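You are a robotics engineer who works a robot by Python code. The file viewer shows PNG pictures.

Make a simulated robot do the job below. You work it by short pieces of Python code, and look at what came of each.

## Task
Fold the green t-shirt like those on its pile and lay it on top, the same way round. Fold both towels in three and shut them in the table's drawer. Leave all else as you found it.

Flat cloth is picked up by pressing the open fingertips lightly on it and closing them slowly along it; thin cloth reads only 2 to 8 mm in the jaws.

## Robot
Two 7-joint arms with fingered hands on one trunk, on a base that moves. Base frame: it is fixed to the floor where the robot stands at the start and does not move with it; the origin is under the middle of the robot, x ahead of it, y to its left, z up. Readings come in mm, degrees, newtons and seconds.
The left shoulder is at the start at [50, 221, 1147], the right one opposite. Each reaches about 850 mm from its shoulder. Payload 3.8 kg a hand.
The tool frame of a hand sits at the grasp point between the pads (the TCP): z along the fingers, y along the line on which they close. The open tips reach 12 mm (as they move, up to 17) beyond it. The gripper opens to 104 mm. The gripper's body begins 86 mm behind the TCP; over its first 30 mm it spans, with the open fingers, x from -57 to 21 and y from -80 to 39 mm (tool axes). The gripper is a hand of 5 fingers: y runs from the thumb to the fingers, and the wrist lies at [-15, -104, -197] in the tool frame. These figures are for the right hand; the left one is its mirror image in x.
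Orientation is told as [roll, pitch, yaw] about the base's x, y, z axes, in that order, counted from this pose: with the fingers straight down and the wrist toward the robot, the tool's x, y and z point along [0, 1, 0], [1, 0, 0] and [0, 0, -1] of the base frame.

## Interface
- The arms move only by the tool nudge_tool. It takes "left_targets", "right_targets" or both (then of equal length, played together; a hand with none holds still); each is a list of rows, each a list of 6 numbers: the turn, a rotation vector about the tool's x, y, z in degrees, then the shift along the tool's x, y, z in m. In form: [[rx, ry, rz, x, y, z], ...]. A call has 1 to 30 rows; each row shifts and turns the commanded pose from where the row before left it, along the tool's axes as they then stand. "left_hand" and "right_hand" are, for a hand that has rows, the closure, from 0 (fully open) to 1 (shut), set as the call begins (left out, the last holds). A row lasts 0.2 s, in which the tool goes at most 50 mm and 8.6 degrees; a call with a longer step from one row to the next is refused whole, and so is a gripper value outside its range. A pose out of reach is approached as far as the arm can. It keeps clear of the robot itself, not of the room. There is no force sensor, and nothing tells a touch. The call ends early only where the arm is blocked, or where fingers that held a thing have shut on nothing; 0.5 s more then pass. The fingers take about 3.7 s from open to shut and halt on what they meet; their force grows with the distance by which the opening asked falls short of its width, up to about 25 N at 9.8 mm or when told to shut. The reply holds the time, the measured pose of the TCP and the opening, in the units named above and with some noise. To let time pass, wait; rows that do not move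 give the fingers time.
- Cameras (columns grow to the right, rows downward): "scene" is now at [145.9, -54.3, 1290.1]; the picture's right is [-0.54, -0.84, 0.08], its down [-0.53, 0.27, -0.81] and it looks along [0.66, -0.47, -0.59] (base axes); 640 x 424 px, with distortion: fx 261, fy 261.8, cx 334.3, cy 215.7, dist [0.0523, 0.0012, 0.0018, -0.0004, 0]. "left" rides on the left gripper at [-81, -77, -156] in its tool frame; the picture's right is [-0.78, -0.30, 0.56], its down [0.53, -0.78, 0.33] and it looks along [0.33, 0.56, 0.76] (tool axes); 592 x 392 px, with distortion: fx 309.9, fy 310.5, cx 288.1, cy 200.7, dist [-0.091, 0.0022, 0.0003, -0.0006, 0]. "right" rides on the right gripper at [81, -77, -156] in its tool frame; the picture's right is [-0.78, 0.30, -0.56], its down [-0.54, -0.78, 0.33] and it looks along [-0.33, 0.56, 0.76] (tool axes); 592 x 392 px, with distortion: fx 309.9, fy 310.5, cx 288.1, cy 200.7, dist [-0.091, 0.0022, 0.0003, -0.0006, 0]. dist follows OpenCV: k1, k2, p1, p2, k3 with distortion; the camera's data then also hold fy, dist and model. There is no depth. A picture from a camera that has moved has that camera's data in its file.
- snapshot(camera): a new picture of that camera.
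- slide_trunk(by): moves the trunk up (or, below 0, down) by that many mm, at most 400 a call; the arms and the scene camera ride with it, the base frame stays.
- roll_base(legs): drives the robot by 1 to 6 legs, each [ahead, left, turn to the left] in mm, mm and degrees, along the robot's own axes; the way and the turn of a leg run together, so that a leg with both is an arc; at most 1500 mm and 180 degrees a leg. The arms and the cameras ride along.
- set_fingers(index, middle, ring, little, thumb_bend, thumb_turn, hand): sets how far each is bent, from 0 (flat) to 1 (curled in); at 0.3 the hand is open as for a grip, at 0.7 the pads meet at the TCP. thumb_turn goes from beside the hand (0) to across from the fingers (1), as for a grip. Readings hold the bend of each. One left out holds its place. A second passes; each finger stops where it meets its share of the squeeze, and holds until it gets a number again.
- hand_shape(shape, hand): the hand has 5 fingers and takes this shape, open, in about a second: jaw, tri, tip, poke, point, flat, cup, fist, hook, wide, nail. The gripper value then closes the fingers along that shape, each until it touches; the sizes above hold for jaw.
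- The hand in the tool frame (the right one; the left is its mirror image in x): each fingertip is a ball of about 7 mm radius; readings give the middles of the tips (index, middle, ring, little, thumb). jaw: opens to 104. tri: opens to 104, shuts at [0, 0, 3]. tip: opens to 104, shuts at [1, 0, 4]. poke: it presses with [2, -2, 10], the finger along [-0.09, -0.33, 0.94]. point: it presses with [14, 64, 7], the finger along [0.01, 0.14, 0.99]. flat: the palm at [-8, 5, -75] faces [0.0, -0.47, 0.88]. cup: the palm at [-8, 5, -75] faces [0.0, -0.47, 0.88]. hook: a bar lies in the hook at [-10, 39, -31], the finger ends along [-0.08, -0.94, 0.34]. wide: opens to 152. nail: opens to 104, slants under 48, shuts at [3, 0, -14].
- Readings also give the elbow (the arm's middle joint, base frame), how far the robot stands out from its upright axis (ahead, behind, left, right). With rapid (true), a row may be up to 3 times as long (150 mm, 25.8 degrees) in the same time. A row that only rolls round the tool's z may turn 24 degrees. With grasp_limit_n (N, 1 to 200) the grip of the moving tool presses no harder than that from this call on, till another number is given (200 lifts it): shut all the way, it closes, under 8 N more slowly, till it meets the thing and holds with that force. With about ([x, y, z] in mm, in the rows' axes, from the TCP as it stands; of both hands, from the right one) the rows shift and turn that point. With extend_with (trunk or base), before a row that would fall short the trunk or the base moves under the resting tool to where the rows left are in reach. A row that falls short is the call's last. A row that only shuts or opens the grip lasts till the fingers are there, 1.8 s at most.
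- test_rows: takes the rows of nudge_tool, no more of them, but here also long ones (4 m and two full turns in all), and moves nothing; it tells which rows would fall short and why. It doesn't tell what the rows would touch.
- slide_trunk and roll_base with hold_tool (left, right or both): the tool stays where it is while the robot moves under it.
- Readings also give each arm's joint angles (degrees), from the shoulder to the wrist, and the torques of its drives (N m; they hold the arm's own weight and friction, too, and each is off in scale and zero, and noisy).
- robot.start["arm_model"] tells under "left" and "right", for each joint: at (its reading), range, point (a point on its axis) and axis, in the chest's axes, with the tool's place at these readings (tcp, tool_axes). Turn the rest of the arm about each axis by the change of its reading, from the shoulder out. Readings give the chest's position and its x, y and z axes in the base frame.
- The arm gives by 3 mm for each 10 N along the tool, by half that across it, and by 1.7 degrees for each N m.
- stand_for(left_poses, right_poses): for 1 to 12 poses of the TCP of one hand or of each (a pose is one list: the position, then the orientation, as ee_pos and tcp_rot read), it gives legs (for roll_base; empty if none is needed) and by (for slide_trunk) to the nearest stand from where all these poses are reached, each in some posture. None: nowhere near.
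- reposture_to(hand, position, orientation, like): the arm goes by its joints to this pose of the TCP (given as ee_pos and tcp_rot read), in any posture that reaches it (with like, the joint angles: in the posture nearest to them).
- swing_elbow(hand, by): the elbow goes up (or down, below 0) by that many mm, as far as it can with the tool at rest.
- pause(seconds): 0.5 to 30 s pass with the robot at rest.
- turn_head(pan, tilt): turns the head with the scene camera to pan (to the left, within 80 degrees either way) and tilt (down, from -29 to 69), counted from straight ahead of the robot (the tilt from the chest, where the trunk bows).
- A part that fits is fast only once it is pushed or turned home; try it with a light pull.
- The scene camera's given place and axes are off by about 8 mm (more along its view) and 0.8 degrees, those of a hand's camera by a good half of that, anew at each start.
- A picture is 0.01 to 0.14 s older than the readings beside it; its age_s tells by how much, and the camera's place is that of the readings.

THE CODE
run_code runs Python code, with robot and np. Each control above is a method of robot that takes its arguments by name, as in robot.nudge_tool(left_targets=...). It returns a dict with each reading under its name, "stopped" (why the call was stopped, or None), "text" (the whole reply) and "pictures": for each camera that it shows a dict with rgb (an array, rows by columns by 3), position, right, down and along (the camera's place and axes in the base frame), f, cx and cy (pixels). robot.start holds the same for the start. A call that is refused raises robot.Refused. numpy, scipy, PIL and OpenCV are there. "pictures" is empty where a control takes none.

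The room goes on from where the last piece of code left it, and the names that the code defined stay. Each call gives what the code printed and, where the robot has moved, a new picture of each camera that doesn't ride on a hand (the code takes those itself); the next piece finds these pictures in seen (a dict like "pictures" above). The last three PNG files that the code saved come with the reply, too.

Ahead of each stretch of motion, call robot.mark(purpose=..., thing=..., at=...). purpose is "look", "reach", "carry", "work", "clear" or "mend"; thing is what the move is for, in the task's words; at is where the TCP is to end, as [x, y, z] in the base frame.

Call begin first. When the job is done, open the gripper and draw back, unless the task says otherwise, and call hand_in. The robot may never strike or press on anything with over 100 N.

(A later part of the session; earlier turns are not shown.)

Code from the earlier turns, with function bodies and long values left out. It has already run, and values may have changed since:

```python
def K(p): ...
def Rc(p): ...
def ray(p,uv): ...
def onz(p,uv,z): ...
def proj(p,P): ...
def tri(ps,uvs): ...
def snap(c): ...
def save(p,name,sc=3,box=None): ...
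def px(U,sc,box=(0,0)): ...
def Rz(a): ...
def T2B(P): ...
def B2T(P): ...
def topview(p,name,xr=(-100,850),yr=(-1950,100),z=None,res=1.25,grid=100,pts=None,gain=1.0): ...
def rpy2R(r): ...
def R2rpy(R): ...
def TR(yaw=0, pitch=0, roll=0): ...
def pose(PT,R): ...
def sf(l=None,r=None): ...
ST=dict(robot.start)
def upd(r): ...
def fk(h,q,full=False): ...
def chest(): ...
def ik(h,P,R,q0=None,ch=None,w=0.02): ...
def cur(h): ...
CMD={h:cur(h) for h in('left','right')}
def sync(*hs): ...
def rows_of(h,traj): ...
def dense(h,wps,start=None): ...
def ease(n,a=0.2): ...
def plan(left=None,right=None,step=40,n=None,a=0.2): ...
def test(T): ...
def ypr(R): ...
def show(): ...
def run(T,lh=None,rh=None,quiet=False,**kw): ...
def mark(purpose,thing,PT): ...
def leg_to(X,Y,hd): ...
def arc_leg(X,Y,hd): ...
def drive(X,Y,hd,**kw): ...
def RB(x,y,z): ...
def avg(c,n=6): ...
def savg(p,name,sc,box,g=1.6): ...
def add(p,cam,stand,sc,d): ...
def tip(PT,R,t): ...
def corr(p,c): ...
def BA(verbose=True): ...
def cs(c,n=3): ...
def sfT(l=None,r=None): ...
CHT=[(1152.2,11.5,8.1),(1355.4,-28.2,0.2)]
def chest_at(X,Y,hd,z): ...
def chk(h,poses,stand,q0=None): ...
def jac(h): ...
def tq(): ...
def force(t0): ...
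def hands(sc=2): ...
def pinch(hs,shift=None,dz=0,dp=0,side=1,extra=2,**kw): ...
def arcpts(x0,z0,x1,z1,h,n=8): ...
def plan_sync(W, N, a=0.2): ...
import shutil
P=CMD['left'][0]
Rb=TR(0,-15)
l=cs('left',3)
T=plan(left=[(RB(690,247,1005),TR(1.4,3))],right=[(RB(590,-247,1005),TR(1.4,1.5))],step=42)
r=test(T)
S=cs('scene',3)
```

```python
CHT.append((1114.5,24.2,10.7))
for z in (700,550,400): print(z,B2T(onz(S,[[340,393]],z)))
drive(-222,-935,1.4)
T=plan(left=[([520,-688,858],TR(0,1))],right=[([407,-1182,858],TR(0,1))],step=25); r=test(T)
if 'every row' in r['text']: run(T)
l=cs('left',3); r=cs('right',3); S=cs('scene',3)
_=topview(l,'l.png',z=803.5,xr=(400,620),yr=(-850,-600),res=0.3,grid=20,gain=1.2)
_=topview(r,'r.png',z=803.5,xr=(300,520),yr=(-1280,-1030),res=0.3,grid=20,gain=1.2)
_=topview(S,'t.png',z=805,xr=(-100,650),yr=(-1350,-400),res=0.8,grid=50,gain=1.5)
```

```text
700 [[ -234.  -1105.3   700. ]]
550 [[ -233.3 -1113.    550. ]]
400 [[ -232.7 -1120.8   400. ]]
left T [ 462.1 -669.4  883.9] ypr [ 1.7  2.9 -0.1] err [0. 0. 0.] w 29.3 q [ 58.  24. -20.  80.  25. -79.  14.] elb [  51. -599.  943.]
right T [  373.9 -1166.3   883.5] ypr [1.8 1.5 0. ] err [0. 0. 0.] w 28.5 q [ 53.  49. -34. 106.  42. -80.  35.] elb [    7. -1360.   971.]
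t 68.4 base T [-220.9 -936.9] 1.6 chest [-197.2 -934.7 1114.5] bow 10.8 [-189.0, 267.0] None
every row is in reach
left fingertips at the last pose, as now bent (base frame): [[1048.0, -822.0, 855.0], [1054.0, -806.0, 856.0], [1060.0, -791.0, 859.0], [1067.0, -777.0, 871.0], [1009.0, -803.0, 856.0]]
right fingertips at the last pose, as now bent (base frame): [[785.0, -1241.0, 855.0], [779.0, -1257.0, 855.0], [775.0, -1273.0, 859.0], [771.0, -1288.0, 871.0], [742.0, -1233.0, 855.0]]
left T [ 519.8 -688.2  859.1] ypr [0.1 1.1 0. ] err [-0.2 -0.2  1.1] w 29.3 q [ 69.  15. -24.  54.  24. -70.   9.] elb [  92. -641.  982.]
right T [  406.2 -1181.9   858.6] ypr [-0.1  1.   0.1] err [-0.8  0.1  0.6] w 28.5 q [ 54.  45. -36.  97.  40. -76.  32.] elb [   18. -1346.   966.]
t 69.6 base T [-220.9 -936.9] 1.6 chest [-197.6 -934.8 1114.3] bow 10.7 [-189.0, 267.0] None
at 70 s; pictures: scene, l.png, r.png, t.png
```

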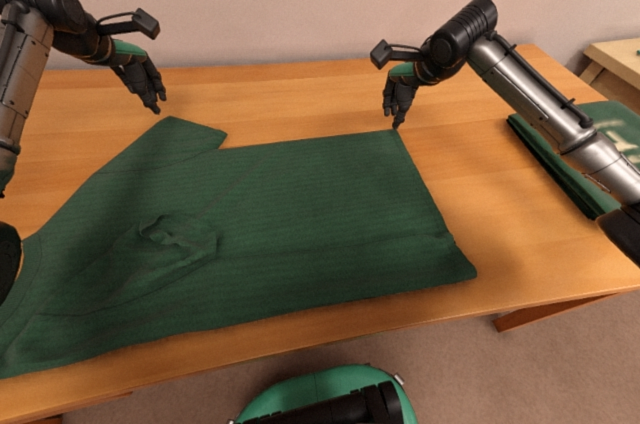

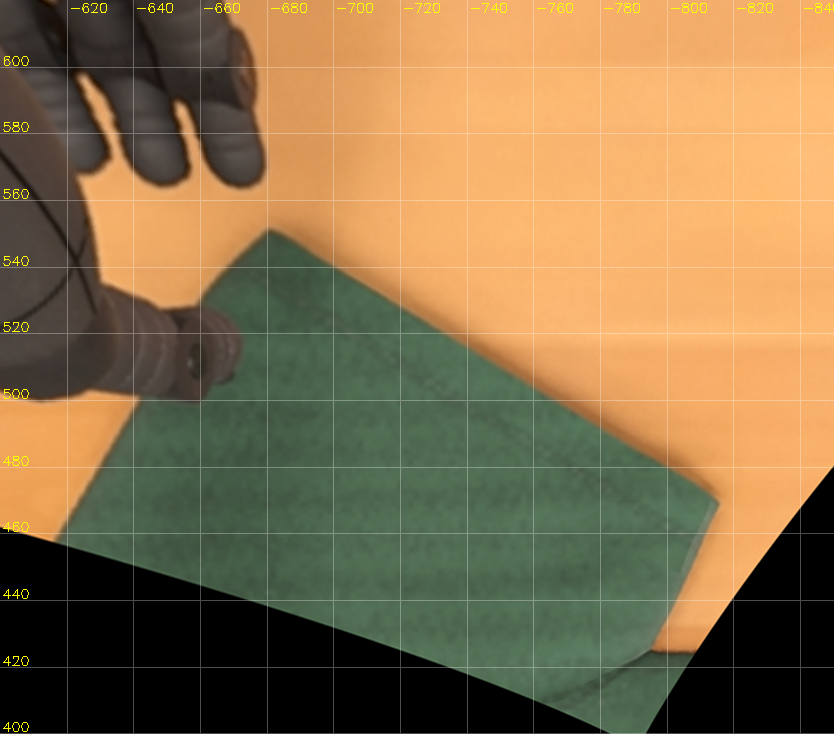

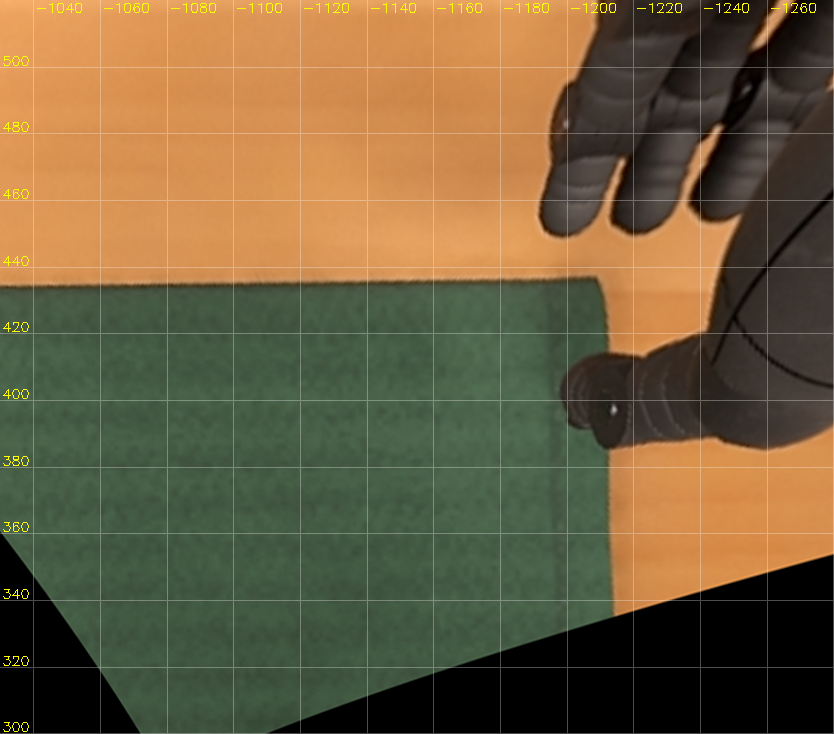

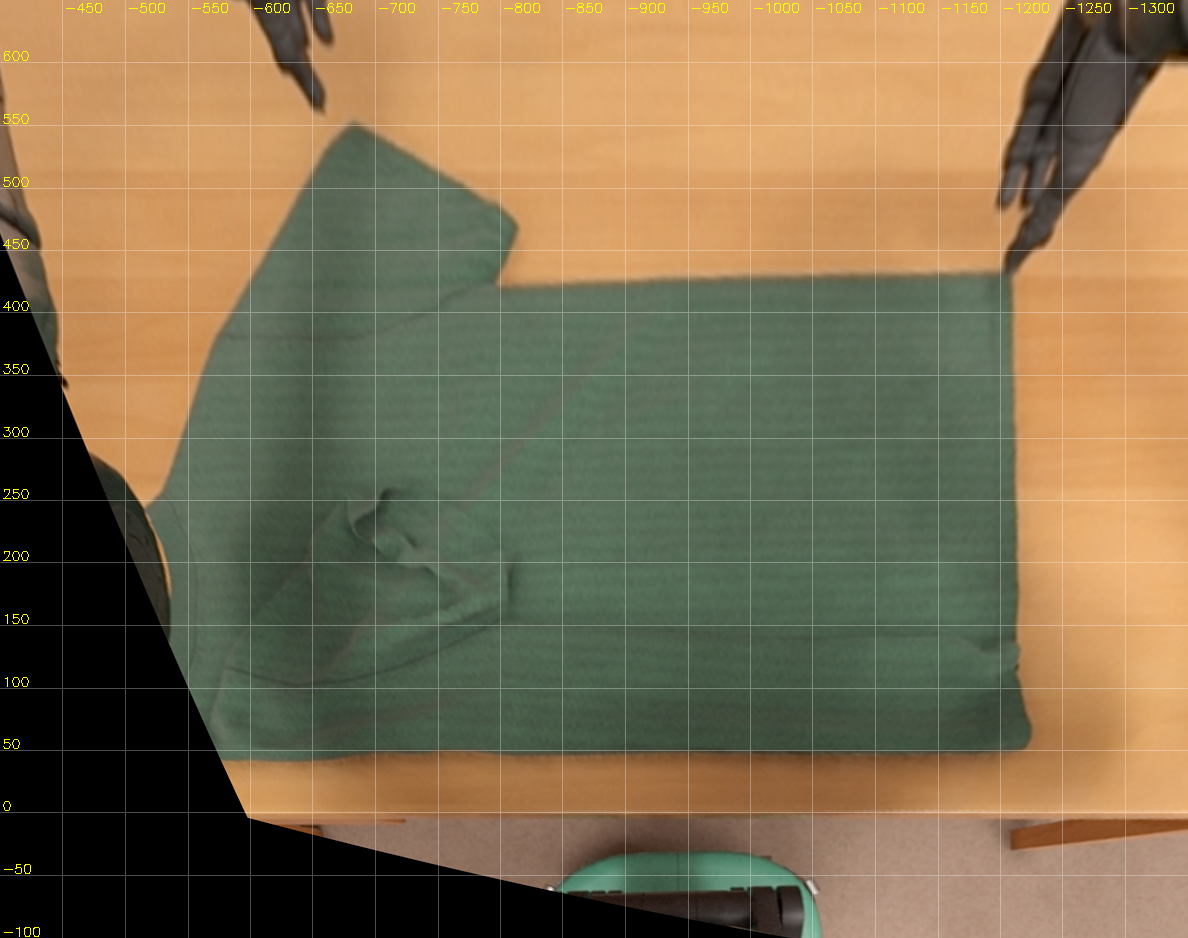

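```python
sync()
T=plan(left=[([520,-686,812.5],TR(0,1))],right=[([409,-1184,812.3],TR(0,1))],step=14,a=0.4); run(T)
```

```text
left T [ 519.9 -686.4  814. ] ypr [0.1 1.3 0. ] err [-0.1 -0.4  1.5] w 29.3 q [ 66.  15. -24.  51.  23. -63.   8.] elb [  86. -645.  970.]
right T [  409.3 -1183.7   815.1] ypr [-0.1  1.1  0.1] err [0.3 0.3 2.8] w 28.9 q [ 50.  44. -37.  94.  37. -70.  32.] elb [   11. -1342.   952.]
t 70.7 base T [-220.9 -936.9] 1.6 chest [-198.8 -935.  1114.9] bow 10.7 [-189.0, 267.0] None
at 71 s; pictures: scene
```

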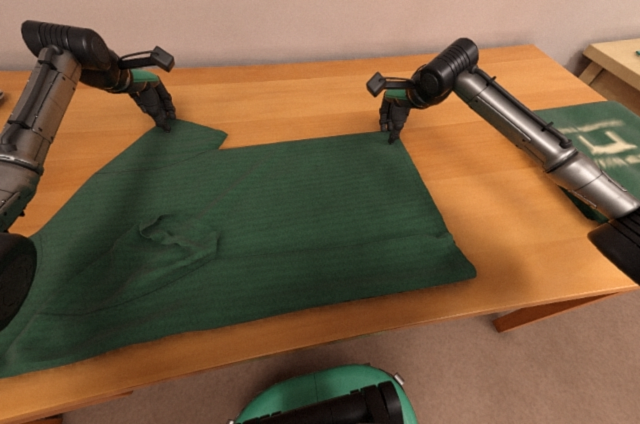

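```python
mark('work','the green t-shirt',[495,-686,845])
CMD['left']=(CMD['left'][0],CMD['left'][1])
pinch(['left','right'],side=-1,dz=-0.3,quiet=True); show()
print(ST['left_fingertips'],ST['right_fingertips'])
PL,PR=CMD['left'][0].copy(),CMD['right'][0].copy()
T=plan(left=[PL+[0,0,14],PL+[-7,0,42]],right=[PR+[-1,0,12],PR+[-8,0,26]],step=14); run(T)
_=hands()
```

```text
left T [ 508.3 -686.3  814.9] ypr [ 0.1  1.5 -0. ] err [ 0.5 -0.3  2.7] w 0.0 q [ 63.  16. -24.  57.  23. -66.   9.] elb [  77. -637.  957.]
right T [  397.1 -1183.8   815.7] ypr [-0.1  1.2  0.2] err [0.1 0.2 3.7] w 0.0 q [ 49.  46. -36.  97.  37. -70.  33.] elb [    2. -1349.   952.]
t 72.7 base T [-220.9 -936.9] 1.6 chest [-198.8 -934.9 1114.7] bow 10.7 [-189.0, 267.0] None
[[-6.7, 4.2, 5.7], [10.9, 1.8, 5.1], [28.0, 0.0, -0.7], [42.8, 0.8, -12.8], [-0.1, -8.6, 3.5]] [[6.0, 4.3, 4.7], [-10.0, 2.9, 4.0], [-26.1, 0.1, -0.2], [-41.9, 0.9, -12.0], [-0.2, -10.4, 3.4]]
left T [ 501.3 -686.4  854.3] ypr [0.1 1.2 0.1] err [ 0.4 -0.4  0.1] w 0.0 q [ 64.  18. -23.  63.  24. -72.  10.] elb [  77. -630.  962.]
right T [  389.4 -1184.5   838.1] ypr [-0.1  1.   0.1] err [ 0.4 -0.5  0.1] w 0.0 q [ 49.  48. -35. 100.  39. -74.  34.] elb [    1. -1355.   959.]
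t 74.0 base T [-220.9 -936.9] 1.6 chest [-197.5 -934.7 1114.4] bow 10.8 [-189.0, 267.0] None
at 74 s; pictures: scene, h.png
```

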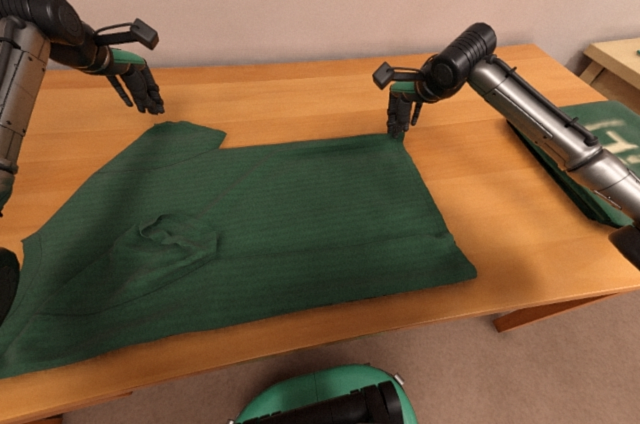

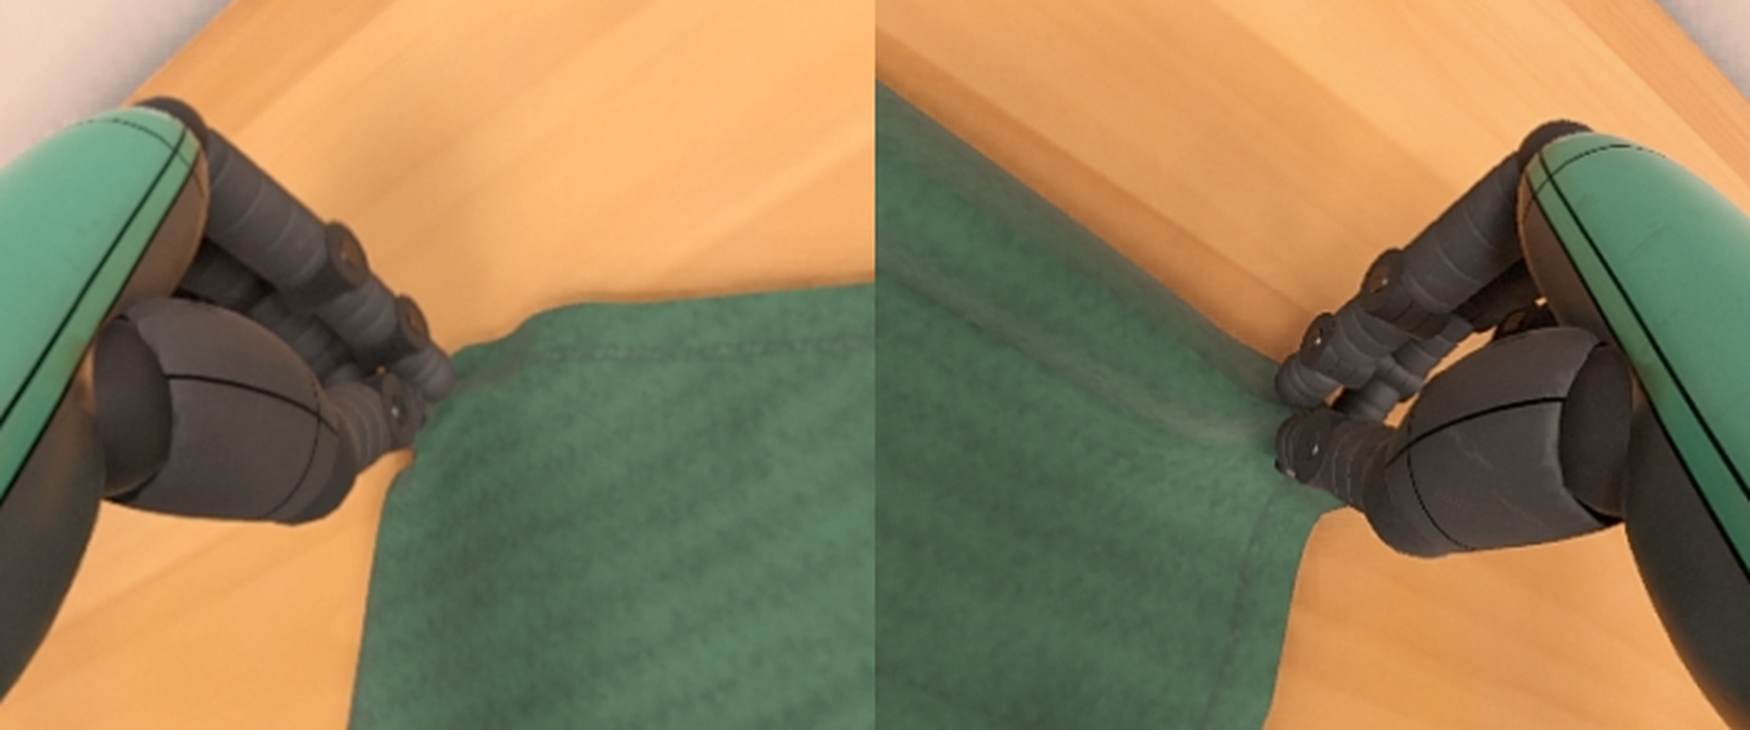

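```python
sync('left')
mark('mend','the green t-shirt',[500,-692,813])
P=CMD['left'][0]
T={'left':[(P+[0,-1*(i+1),-1.5*(i+1)],TR(0,1)) for i in range(7)]}; run(T,lh=0.62)
l=cs('left',3); S=cs('scene',4)
_=topview(l,'l.png',z=805,xr=(400,620),yr=(-850,-600),res=0.3,grid=20,gain=1.2)
_=topview(S,'t.png',z=805,xr=(400,620),yr=(-850,-600),res=0.3,grid=20,gain=1.6)
```

```text
left T [ 501.2 -693.3  843.3] ypr [0.1 0.7 0.1] err [-0.1  0.1 -0.5] w 39.1 q [ 64.  17. -24.  62.  23. -71.  11.] elb [  78. -634.  960.]
right T [  389.7 -1184.5   837.8] ypr [-0.1  1.   0.1] err [ 0.6 -0.5 -0.2] w 0.0 q [ 49.  48. -35. 100.  39. -74.  34.] elb [    1. -1355.   959.]
t 76.0 base T [-220.9 -936.9] 1.6 chest [-197.4 -934.7 1114.4] bow 10.8 [-189.0, 267.0] None
at 76 s; pictures: scene, l.png, t.png
```

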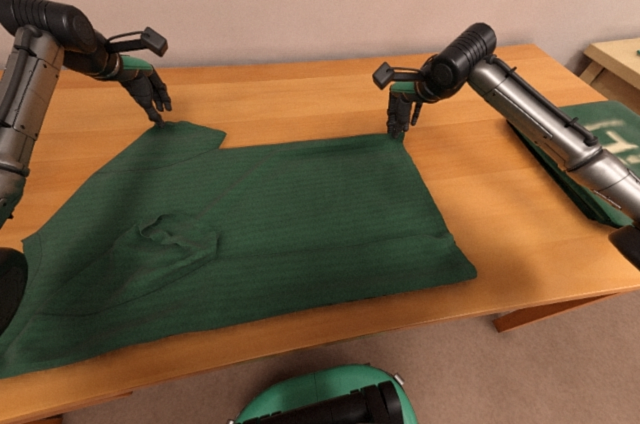

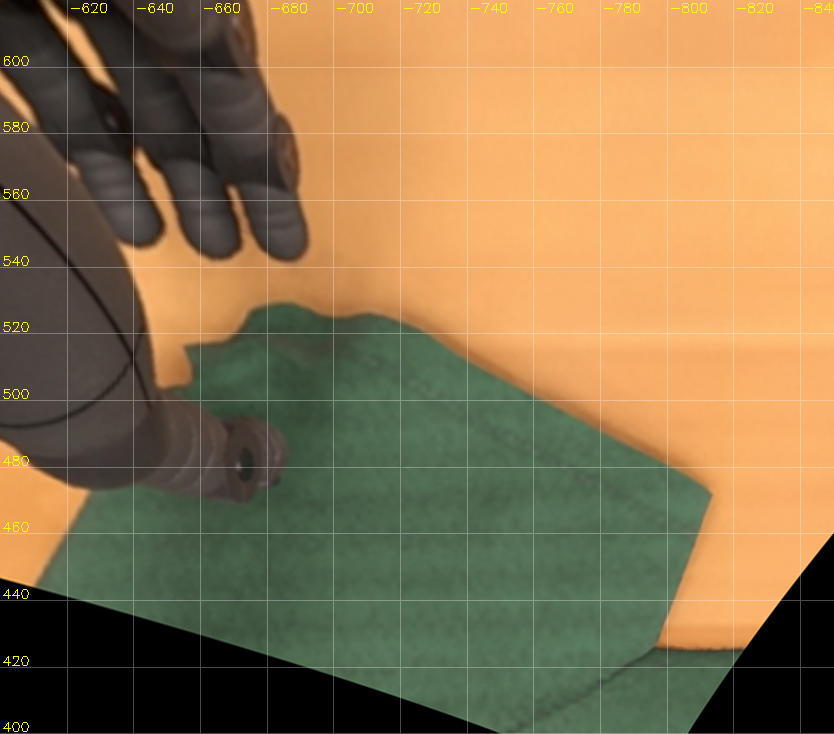

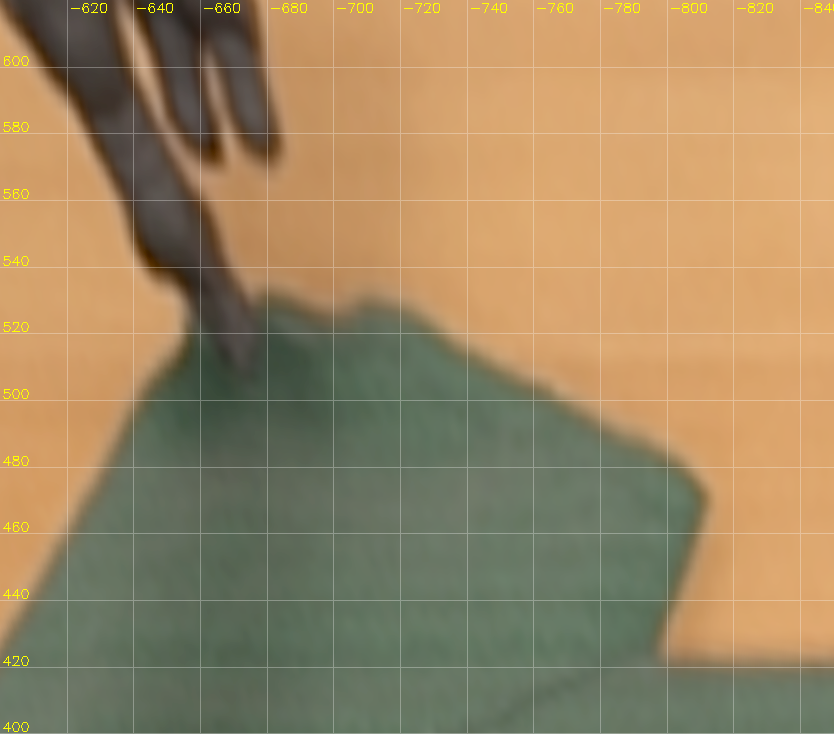

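```python
sync('left')
T=plan(left=[([507,-681,828],TR(0,1)),([507,-680,812.3],TR(0,1))],step=12,a=0.4); run(T,quiet=True)
pinch(['left'],side=-0.7,dz=0,extra=3)
print(ST['left_fingertips'])
_=hands(); shutil.copy('h.png','h0.png')
PL=CMD['left'][0].copy()
T=plan(left=[PL+[0,0,14],PL+[-7,0,42]],step=12); run(T)
_=hands()
```

```text
left T [ 495.4 -680.3  814.4] ypr [-0.5  1.2  0.1] err [ 0.3 -0.3  2.1] w 0.0 q [ 60.  18. -23.  62.  24. -68.   9.] elb [  66. -627.  946.]
right T [  389.2 -1184.6   838.1] ypr [-0.1  1.   0.1] err [ 0.1 -0.6  0.1] w 0.0 q [ 49.  48. -35. 100.  39. -74.  34.] elb [    1. -1355.   959.]
t 79.5 base T [-220.9 -936.9] 1.6 chest [-198.1 -935.1 1114.4] bow 10.7 [-189.0, 267.0] None
[[-8.0, 5.4, 5.0], [9.4, 5.1, 5.3], [28.4, -0.5, 0.3], [43.5, 0.7, -12.2], [0.9, -8.1, 3.1]]
left T [ 488.  -679.9  854.2] ypr [-0.4  1.2  0.1] err [-0.   0.1 -0.1] w 0.0 q [ 62.  20. -22.  68.  24. -74.  10.] elb [  68. -621.  952.]
right T [  389.6 -1184.6   837.9] ypr [-0.1  1.   0.1] err [ 0.5 -0.6 -0.1] w 0.0 q [ 49.  48. -35. 100.  39. -74.  34.] elb [    1. -1355.   959.]
t 80.7 base T [-220.9 -936.9] 1.6 chest [-197.6 -934.9 1114.4] bow 10.7 [-189.0, 267.0] None
at 81 s; pictures: scene, h0.png, h.png
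```

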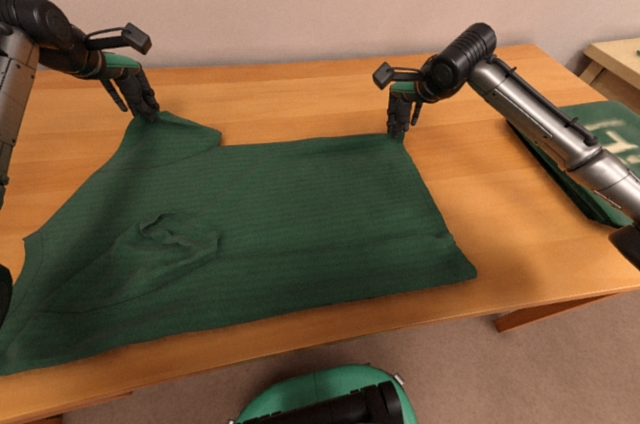

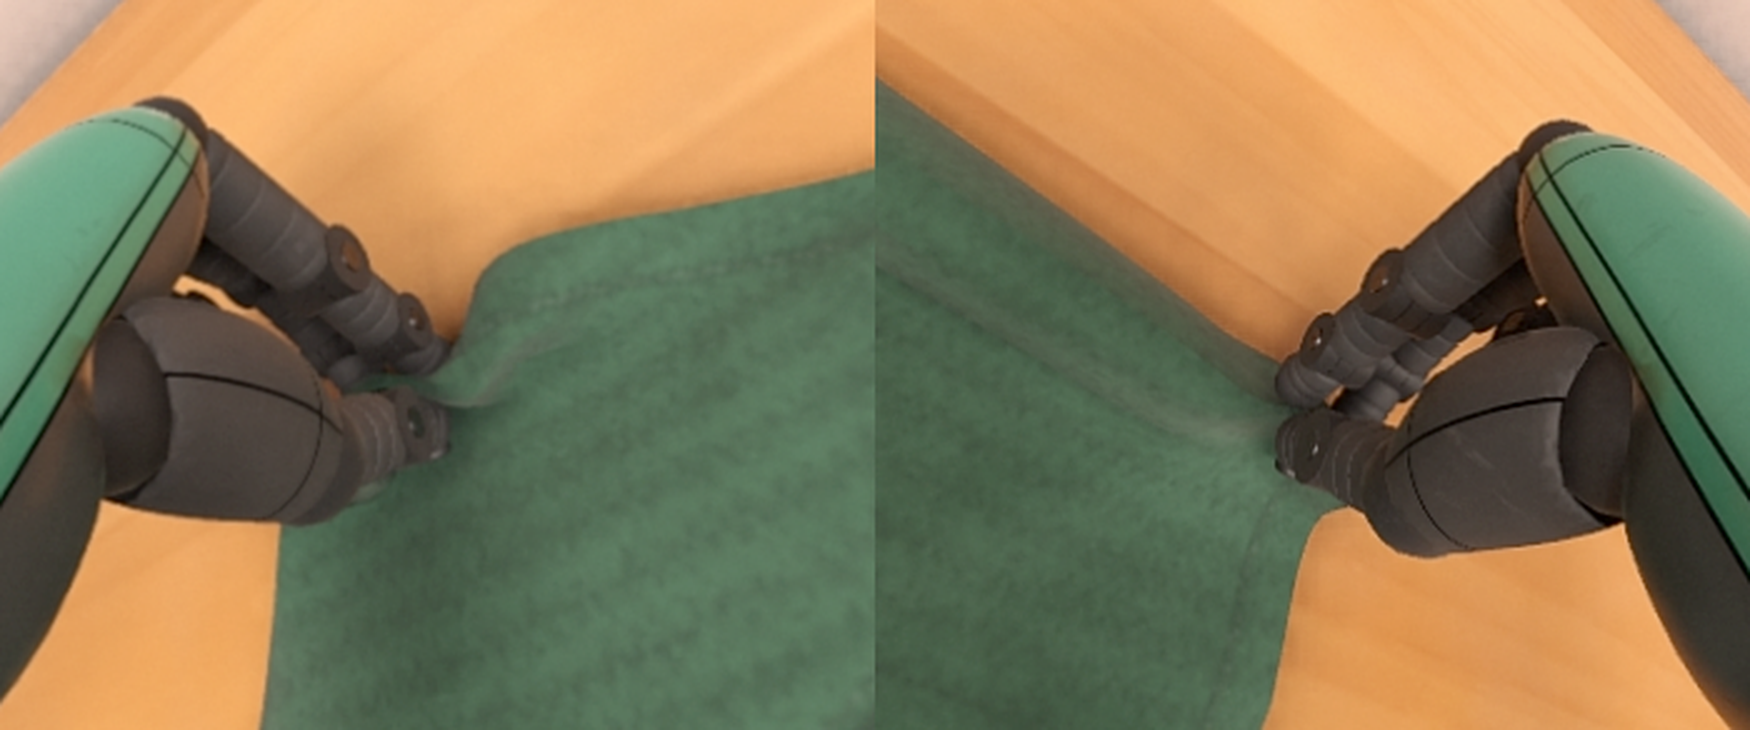

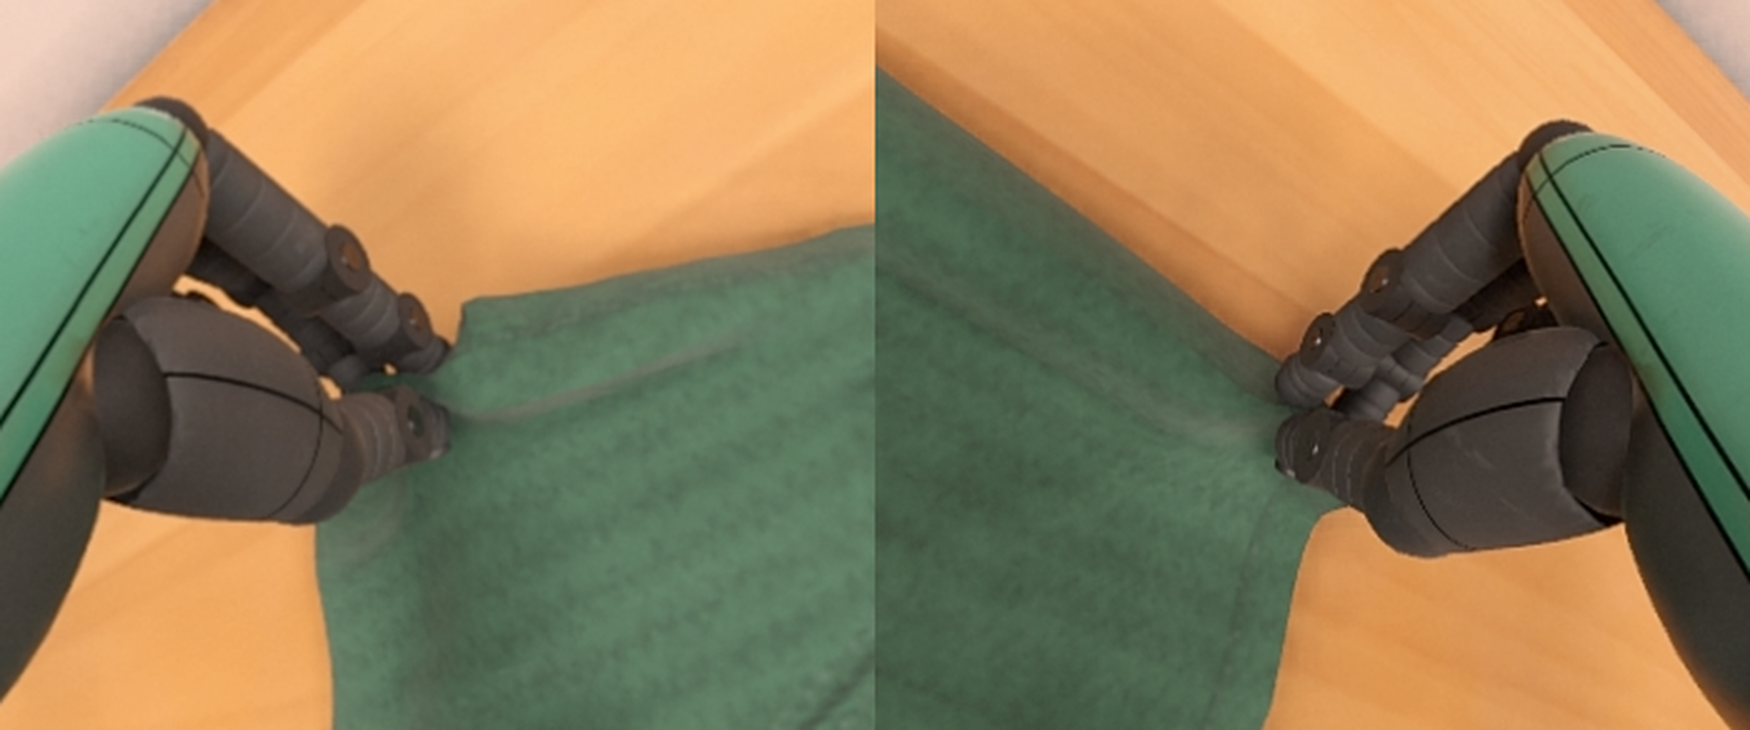

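```python
sync()
mark('work','the green t-shirt',[168,-684,836])
Lw=[([462,-680,895],TR(0,2)),([405,-681,935],TR(0,3)),([335,-682,952],TR(0,4))]
Rw=[([378,-1184,851],TR(0,2)),([360,-1185,861],TR(0,3)),([337,-1185,866],TR(0,4))]
T=plan_sync({'left':Lw,'right':Rw},10); run(T)
r=upd(robot.slide_trunk(by=125,hold_tool='both')); show(); sync()
Lw=[([265,-683,940],TR(0,5)),([205,-684,898],TR(0,7)),([176,-684,858],TR(0,9)),([168,-684,838],TR(0,10))]
Rw=[([312,-1186,861],TR(0,5)),([290,-1186,849],TR(0,7)),([278,-1187,835],TR(0,9)),([274,-1187,824],TR(0,10))]
T=plan_sync({'left':Lw,'right':Rw},13); r=test(T)
S=cs('scene',2); _=topview(S,'t.png',z=805,xr=(-100,650),yr=(-1350,-400),res=0.8,grid=50,gain=1.5)
```

```text
left T [ 334.7 -682.1  952.1] ypr [ 0.3  4.  -0.3] err [-0.3 -0.1  0.1] w 0.0 q [ 46.  32. -12. 115.  31. -99.  22.] elb [  -0. -558.  919.]
right T [  337.  -1185.1   866.1] ypr [ 0.2  4.1 -0.4] err [-0.  -0.1  0.1] w 0.0 q [ 42.  58. -31. 116.  40. -75.  41.] elb [  -37. -1391.   977.]
t 83.2 base T [-220.9 -936.9] 1.6 chest [-197.8 -935.  1114.7] bow 10.7 [-189.0, 267.0] None
left T [ 335.2 -681.9  951.2] ypr [ 0.3  3.8 -0.3] err [ 0.2  0.1 -0.8] w 0.0 q [ 28.  31. -17. 103.  24. -77.  21.] elb [ -73. -568. 1021.]
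right T [  336.2 -1185.1   865.1] ypr [ 0.2  3.9 -0.5] err [-0.8 -0.1 -0.9] w 0.0 q [ 32.  49. -41.  98.  29. -58.  41.] elb [  -68. -1361.  1070.]
t 85.5 base T [-220.9 -936.9] 1.6 chest [-235.7 -935.8 1242.7] bow 3.2 [-314.0, 142.0] None
every row is in reach
left fingertips at the last pose, as now bent (base frame): [[702.0, -701.0, 835.0], [708.0, -684.0, 835.0], [709.0, -665.0, 839.0], [712.0, -650.0, 851.0], [693.0, -688.0, 833.0]]
right fingertips at the last pose, as now bent (base frame): [[643.0, -1197.0, 821.0], [636.0, -1213.0, 822.0], [628.0, -1227.0, 825.0], [622.0, -1241.0, 837.0], [628.0, -1198.0, 819.0]]
at 86 s; pictures: scene, t.png
```

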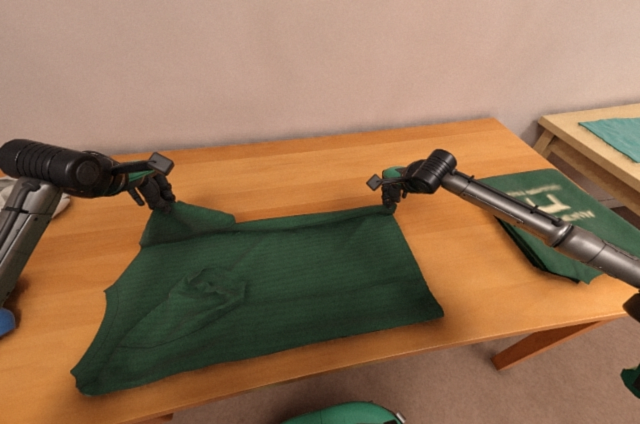

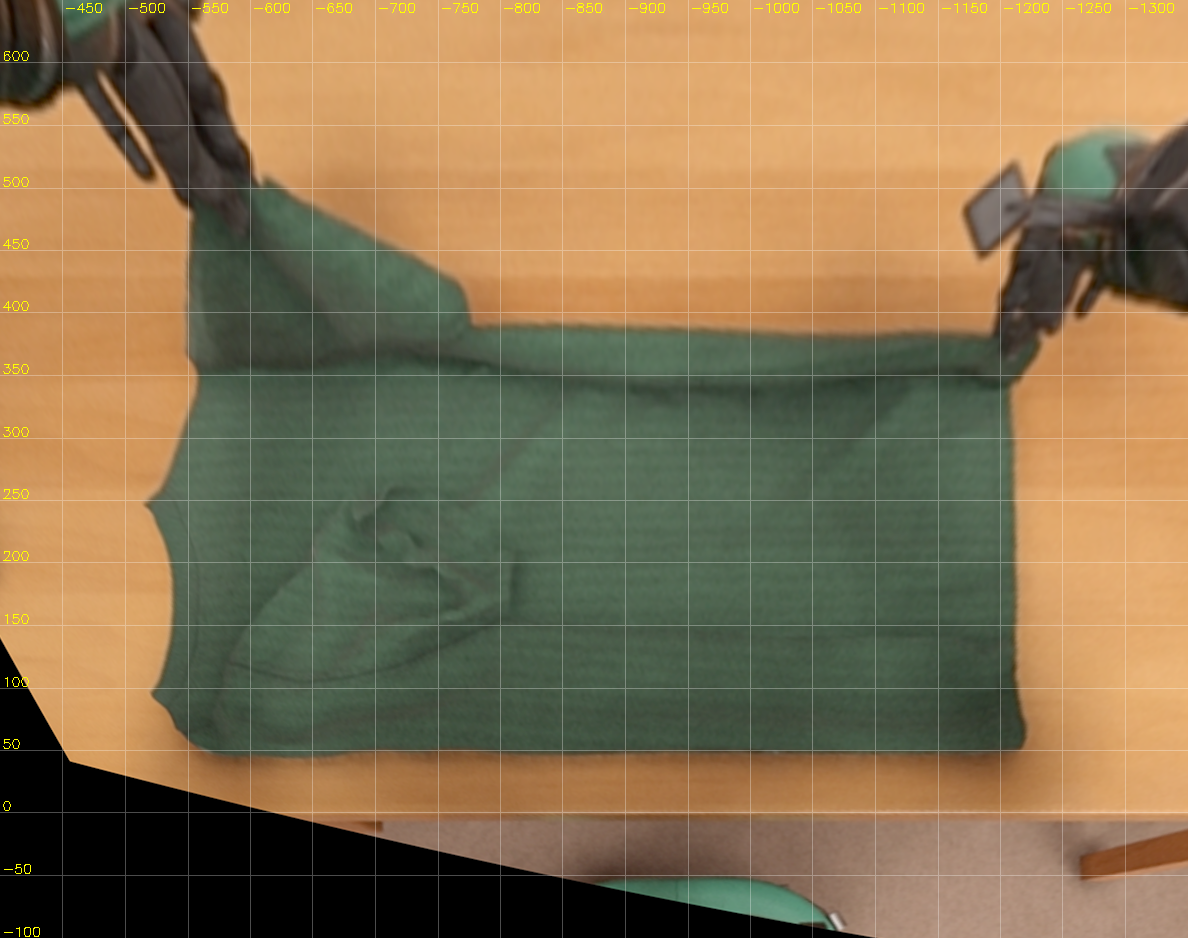

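```python
run(T)
S=cs('scene',3); _=topview(S,'t.png',z=806,xr=(-100,650),yr=(-1350,-400),res=0.8,grid=50,gain=1.5)
_=hands()
```

```text
left T [ 168.4 -683.1  838.4] ypr [-0.3  9.9  0.3] err [0.4 0.9 0.4] w 0.0 q [-21.  36.  -6. 128.   8. -53.  31.] elb [-274. -546. 1011.]
right T [  274.3 -1186.5   825.3] ypr [ 0.2 10.   0.2] err [0.3 0.5 1.3] w 0.0 q [ 14.  56. -38. 109.  12. -48.  56.] elb [ -128. -1386.  1069.]
t 89.6 base T [-220.9 -936.9] 1.6 chest [-235.7 -935.8 1242. ] bow 3.2 [-314.0, 142.0] None
at 90 s; pictures: scene, t.png, h.png
```

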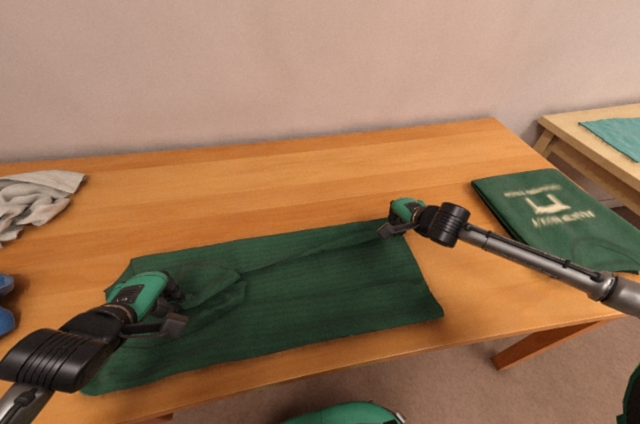

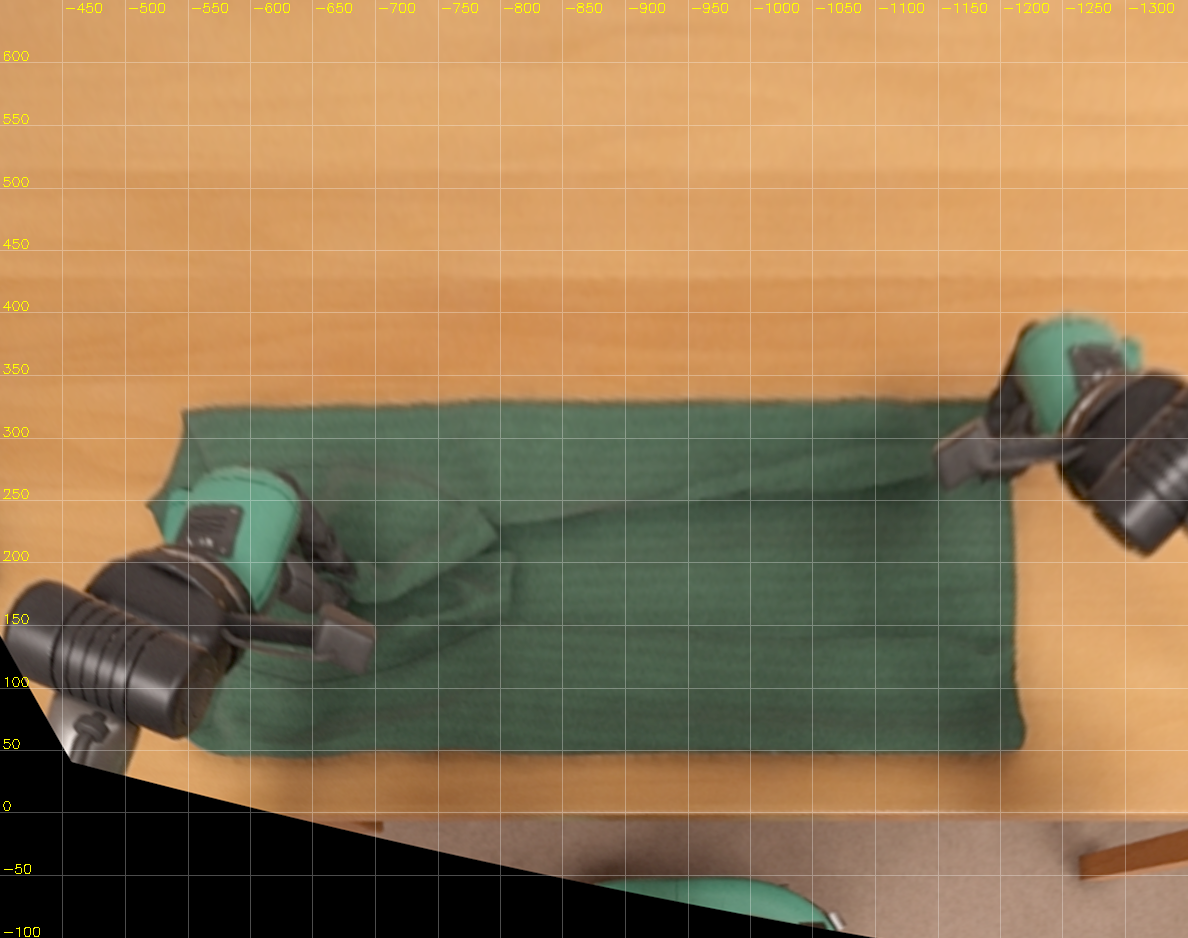

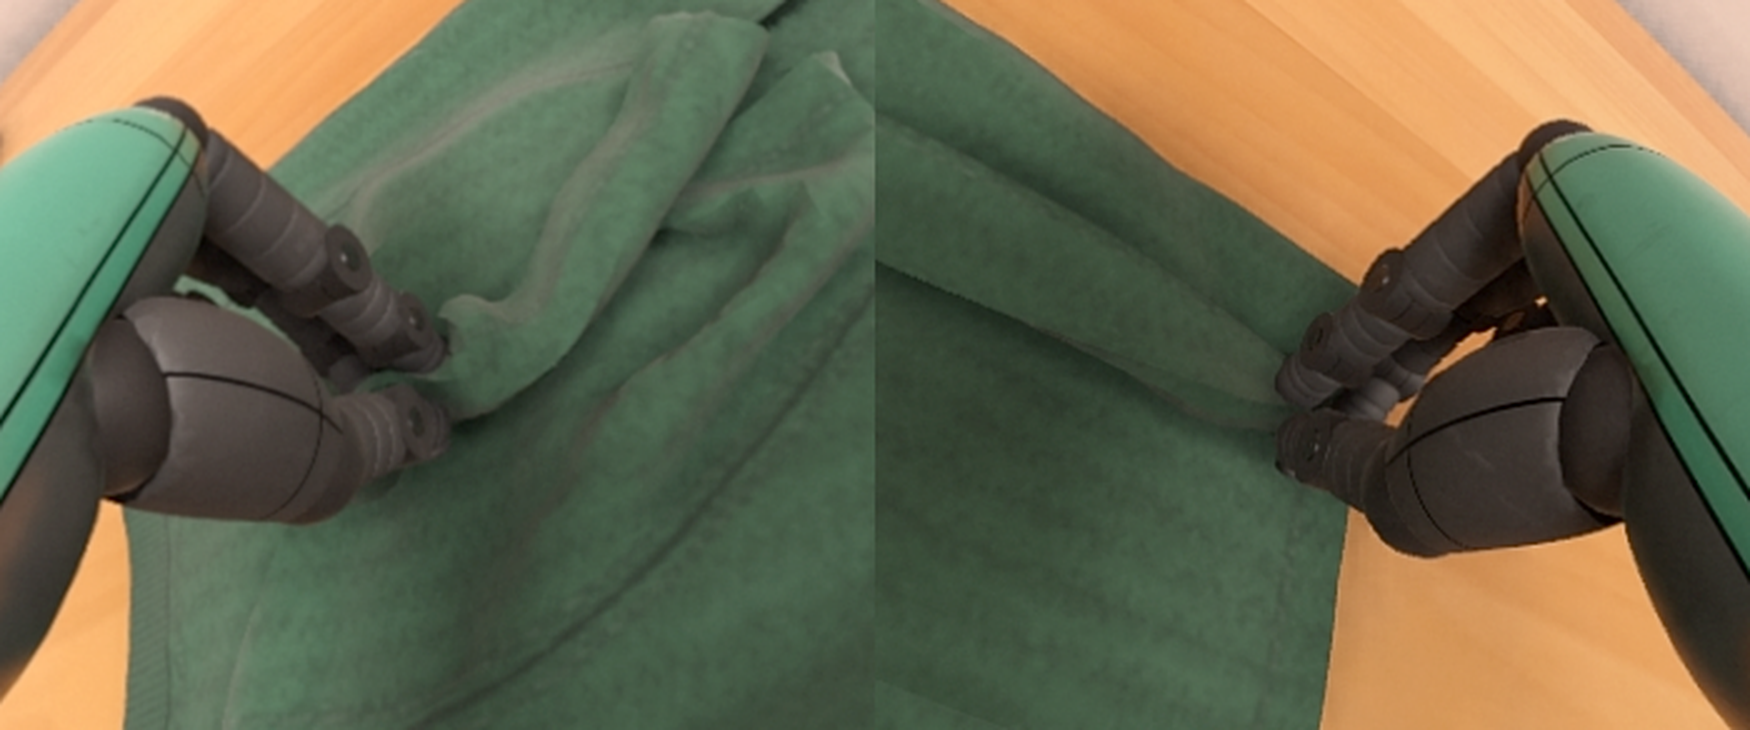

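```python
sync()
mark('clear','the green t-shirt',[110,-684,900])
T={h:[(CMD[h][0]+[-15*(i+1)/6,0,2*(i+1)/6],TR(0,10-14*(i+1)/6)) for i in range(6)] for h in('left','right')}
run(T,lh=0.63,rh=0.63,quiet=True)
T=plan(left=[([128,-688,838],TR(0,-6)),([103,-694,839],TR(0,-6)),([95,-690,900],TR(0,-4))],right=[([234,-1187,825],TR(0,-6)),([208,-1187,826],TR(0,-6)),([200,-1187,890],TR(0,-4))],step=16); r=test(T)
run(T)
S=cs('scene',3); _=topview(S,'t.png',z=806,xr=(-100,650),yr=(-1350,-400),res=0.8,grid=50,gain=1.5)
l=cs('left',3); savg(l,'l.png',2,None,1.2); r=cs('right',3); savg(r,'r.png',2,None,1.2)
```

```text
every row is in reach
left fingertips at the last pose, as now bent (base frame): [[650.0, -688.0, 895.0], [656.0, -672.0, 895.0], [662.0, -657.0, 899.0], [669.0, -643.0, 911.0], [602.0, -665.0, 899.0]]
right fingertips at the last pose, as now bent (base frame): [[593.0, -1181.0, 884.0], [587.0, -1196.0, 884.0], [582.0, -1212.0, 887.0], [580.0, -1228.0, 900.0], [539.0, -1168.0, 889.0]]
left T [  96.  -690.7  899.6] ypr [ 0.4 -3.9 -0.5] err [ 1.  -0.7 -0.4] w 39.5 q [-24.  42.   1. 144.  22. -78.  32.] elb [-278. -521. 1034.]
right T [  200.2 -1186.8   889.2] ypr [-0.  -4.1  0.3] err [ 0.2  0.2 -0.8] w 38.8 q [ 17.  69. -35. 126.  36. -64.  54.] elb [ -134. -1422.  1131.]
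t 93.8 base T [-220.9 -936.9] 1.6 chest [-235.8 -935.8 1243.2] bow 3.1 [-314.0, 142.0] None
at 94 s; pictures: scene, t.png, l.png, r.png
```

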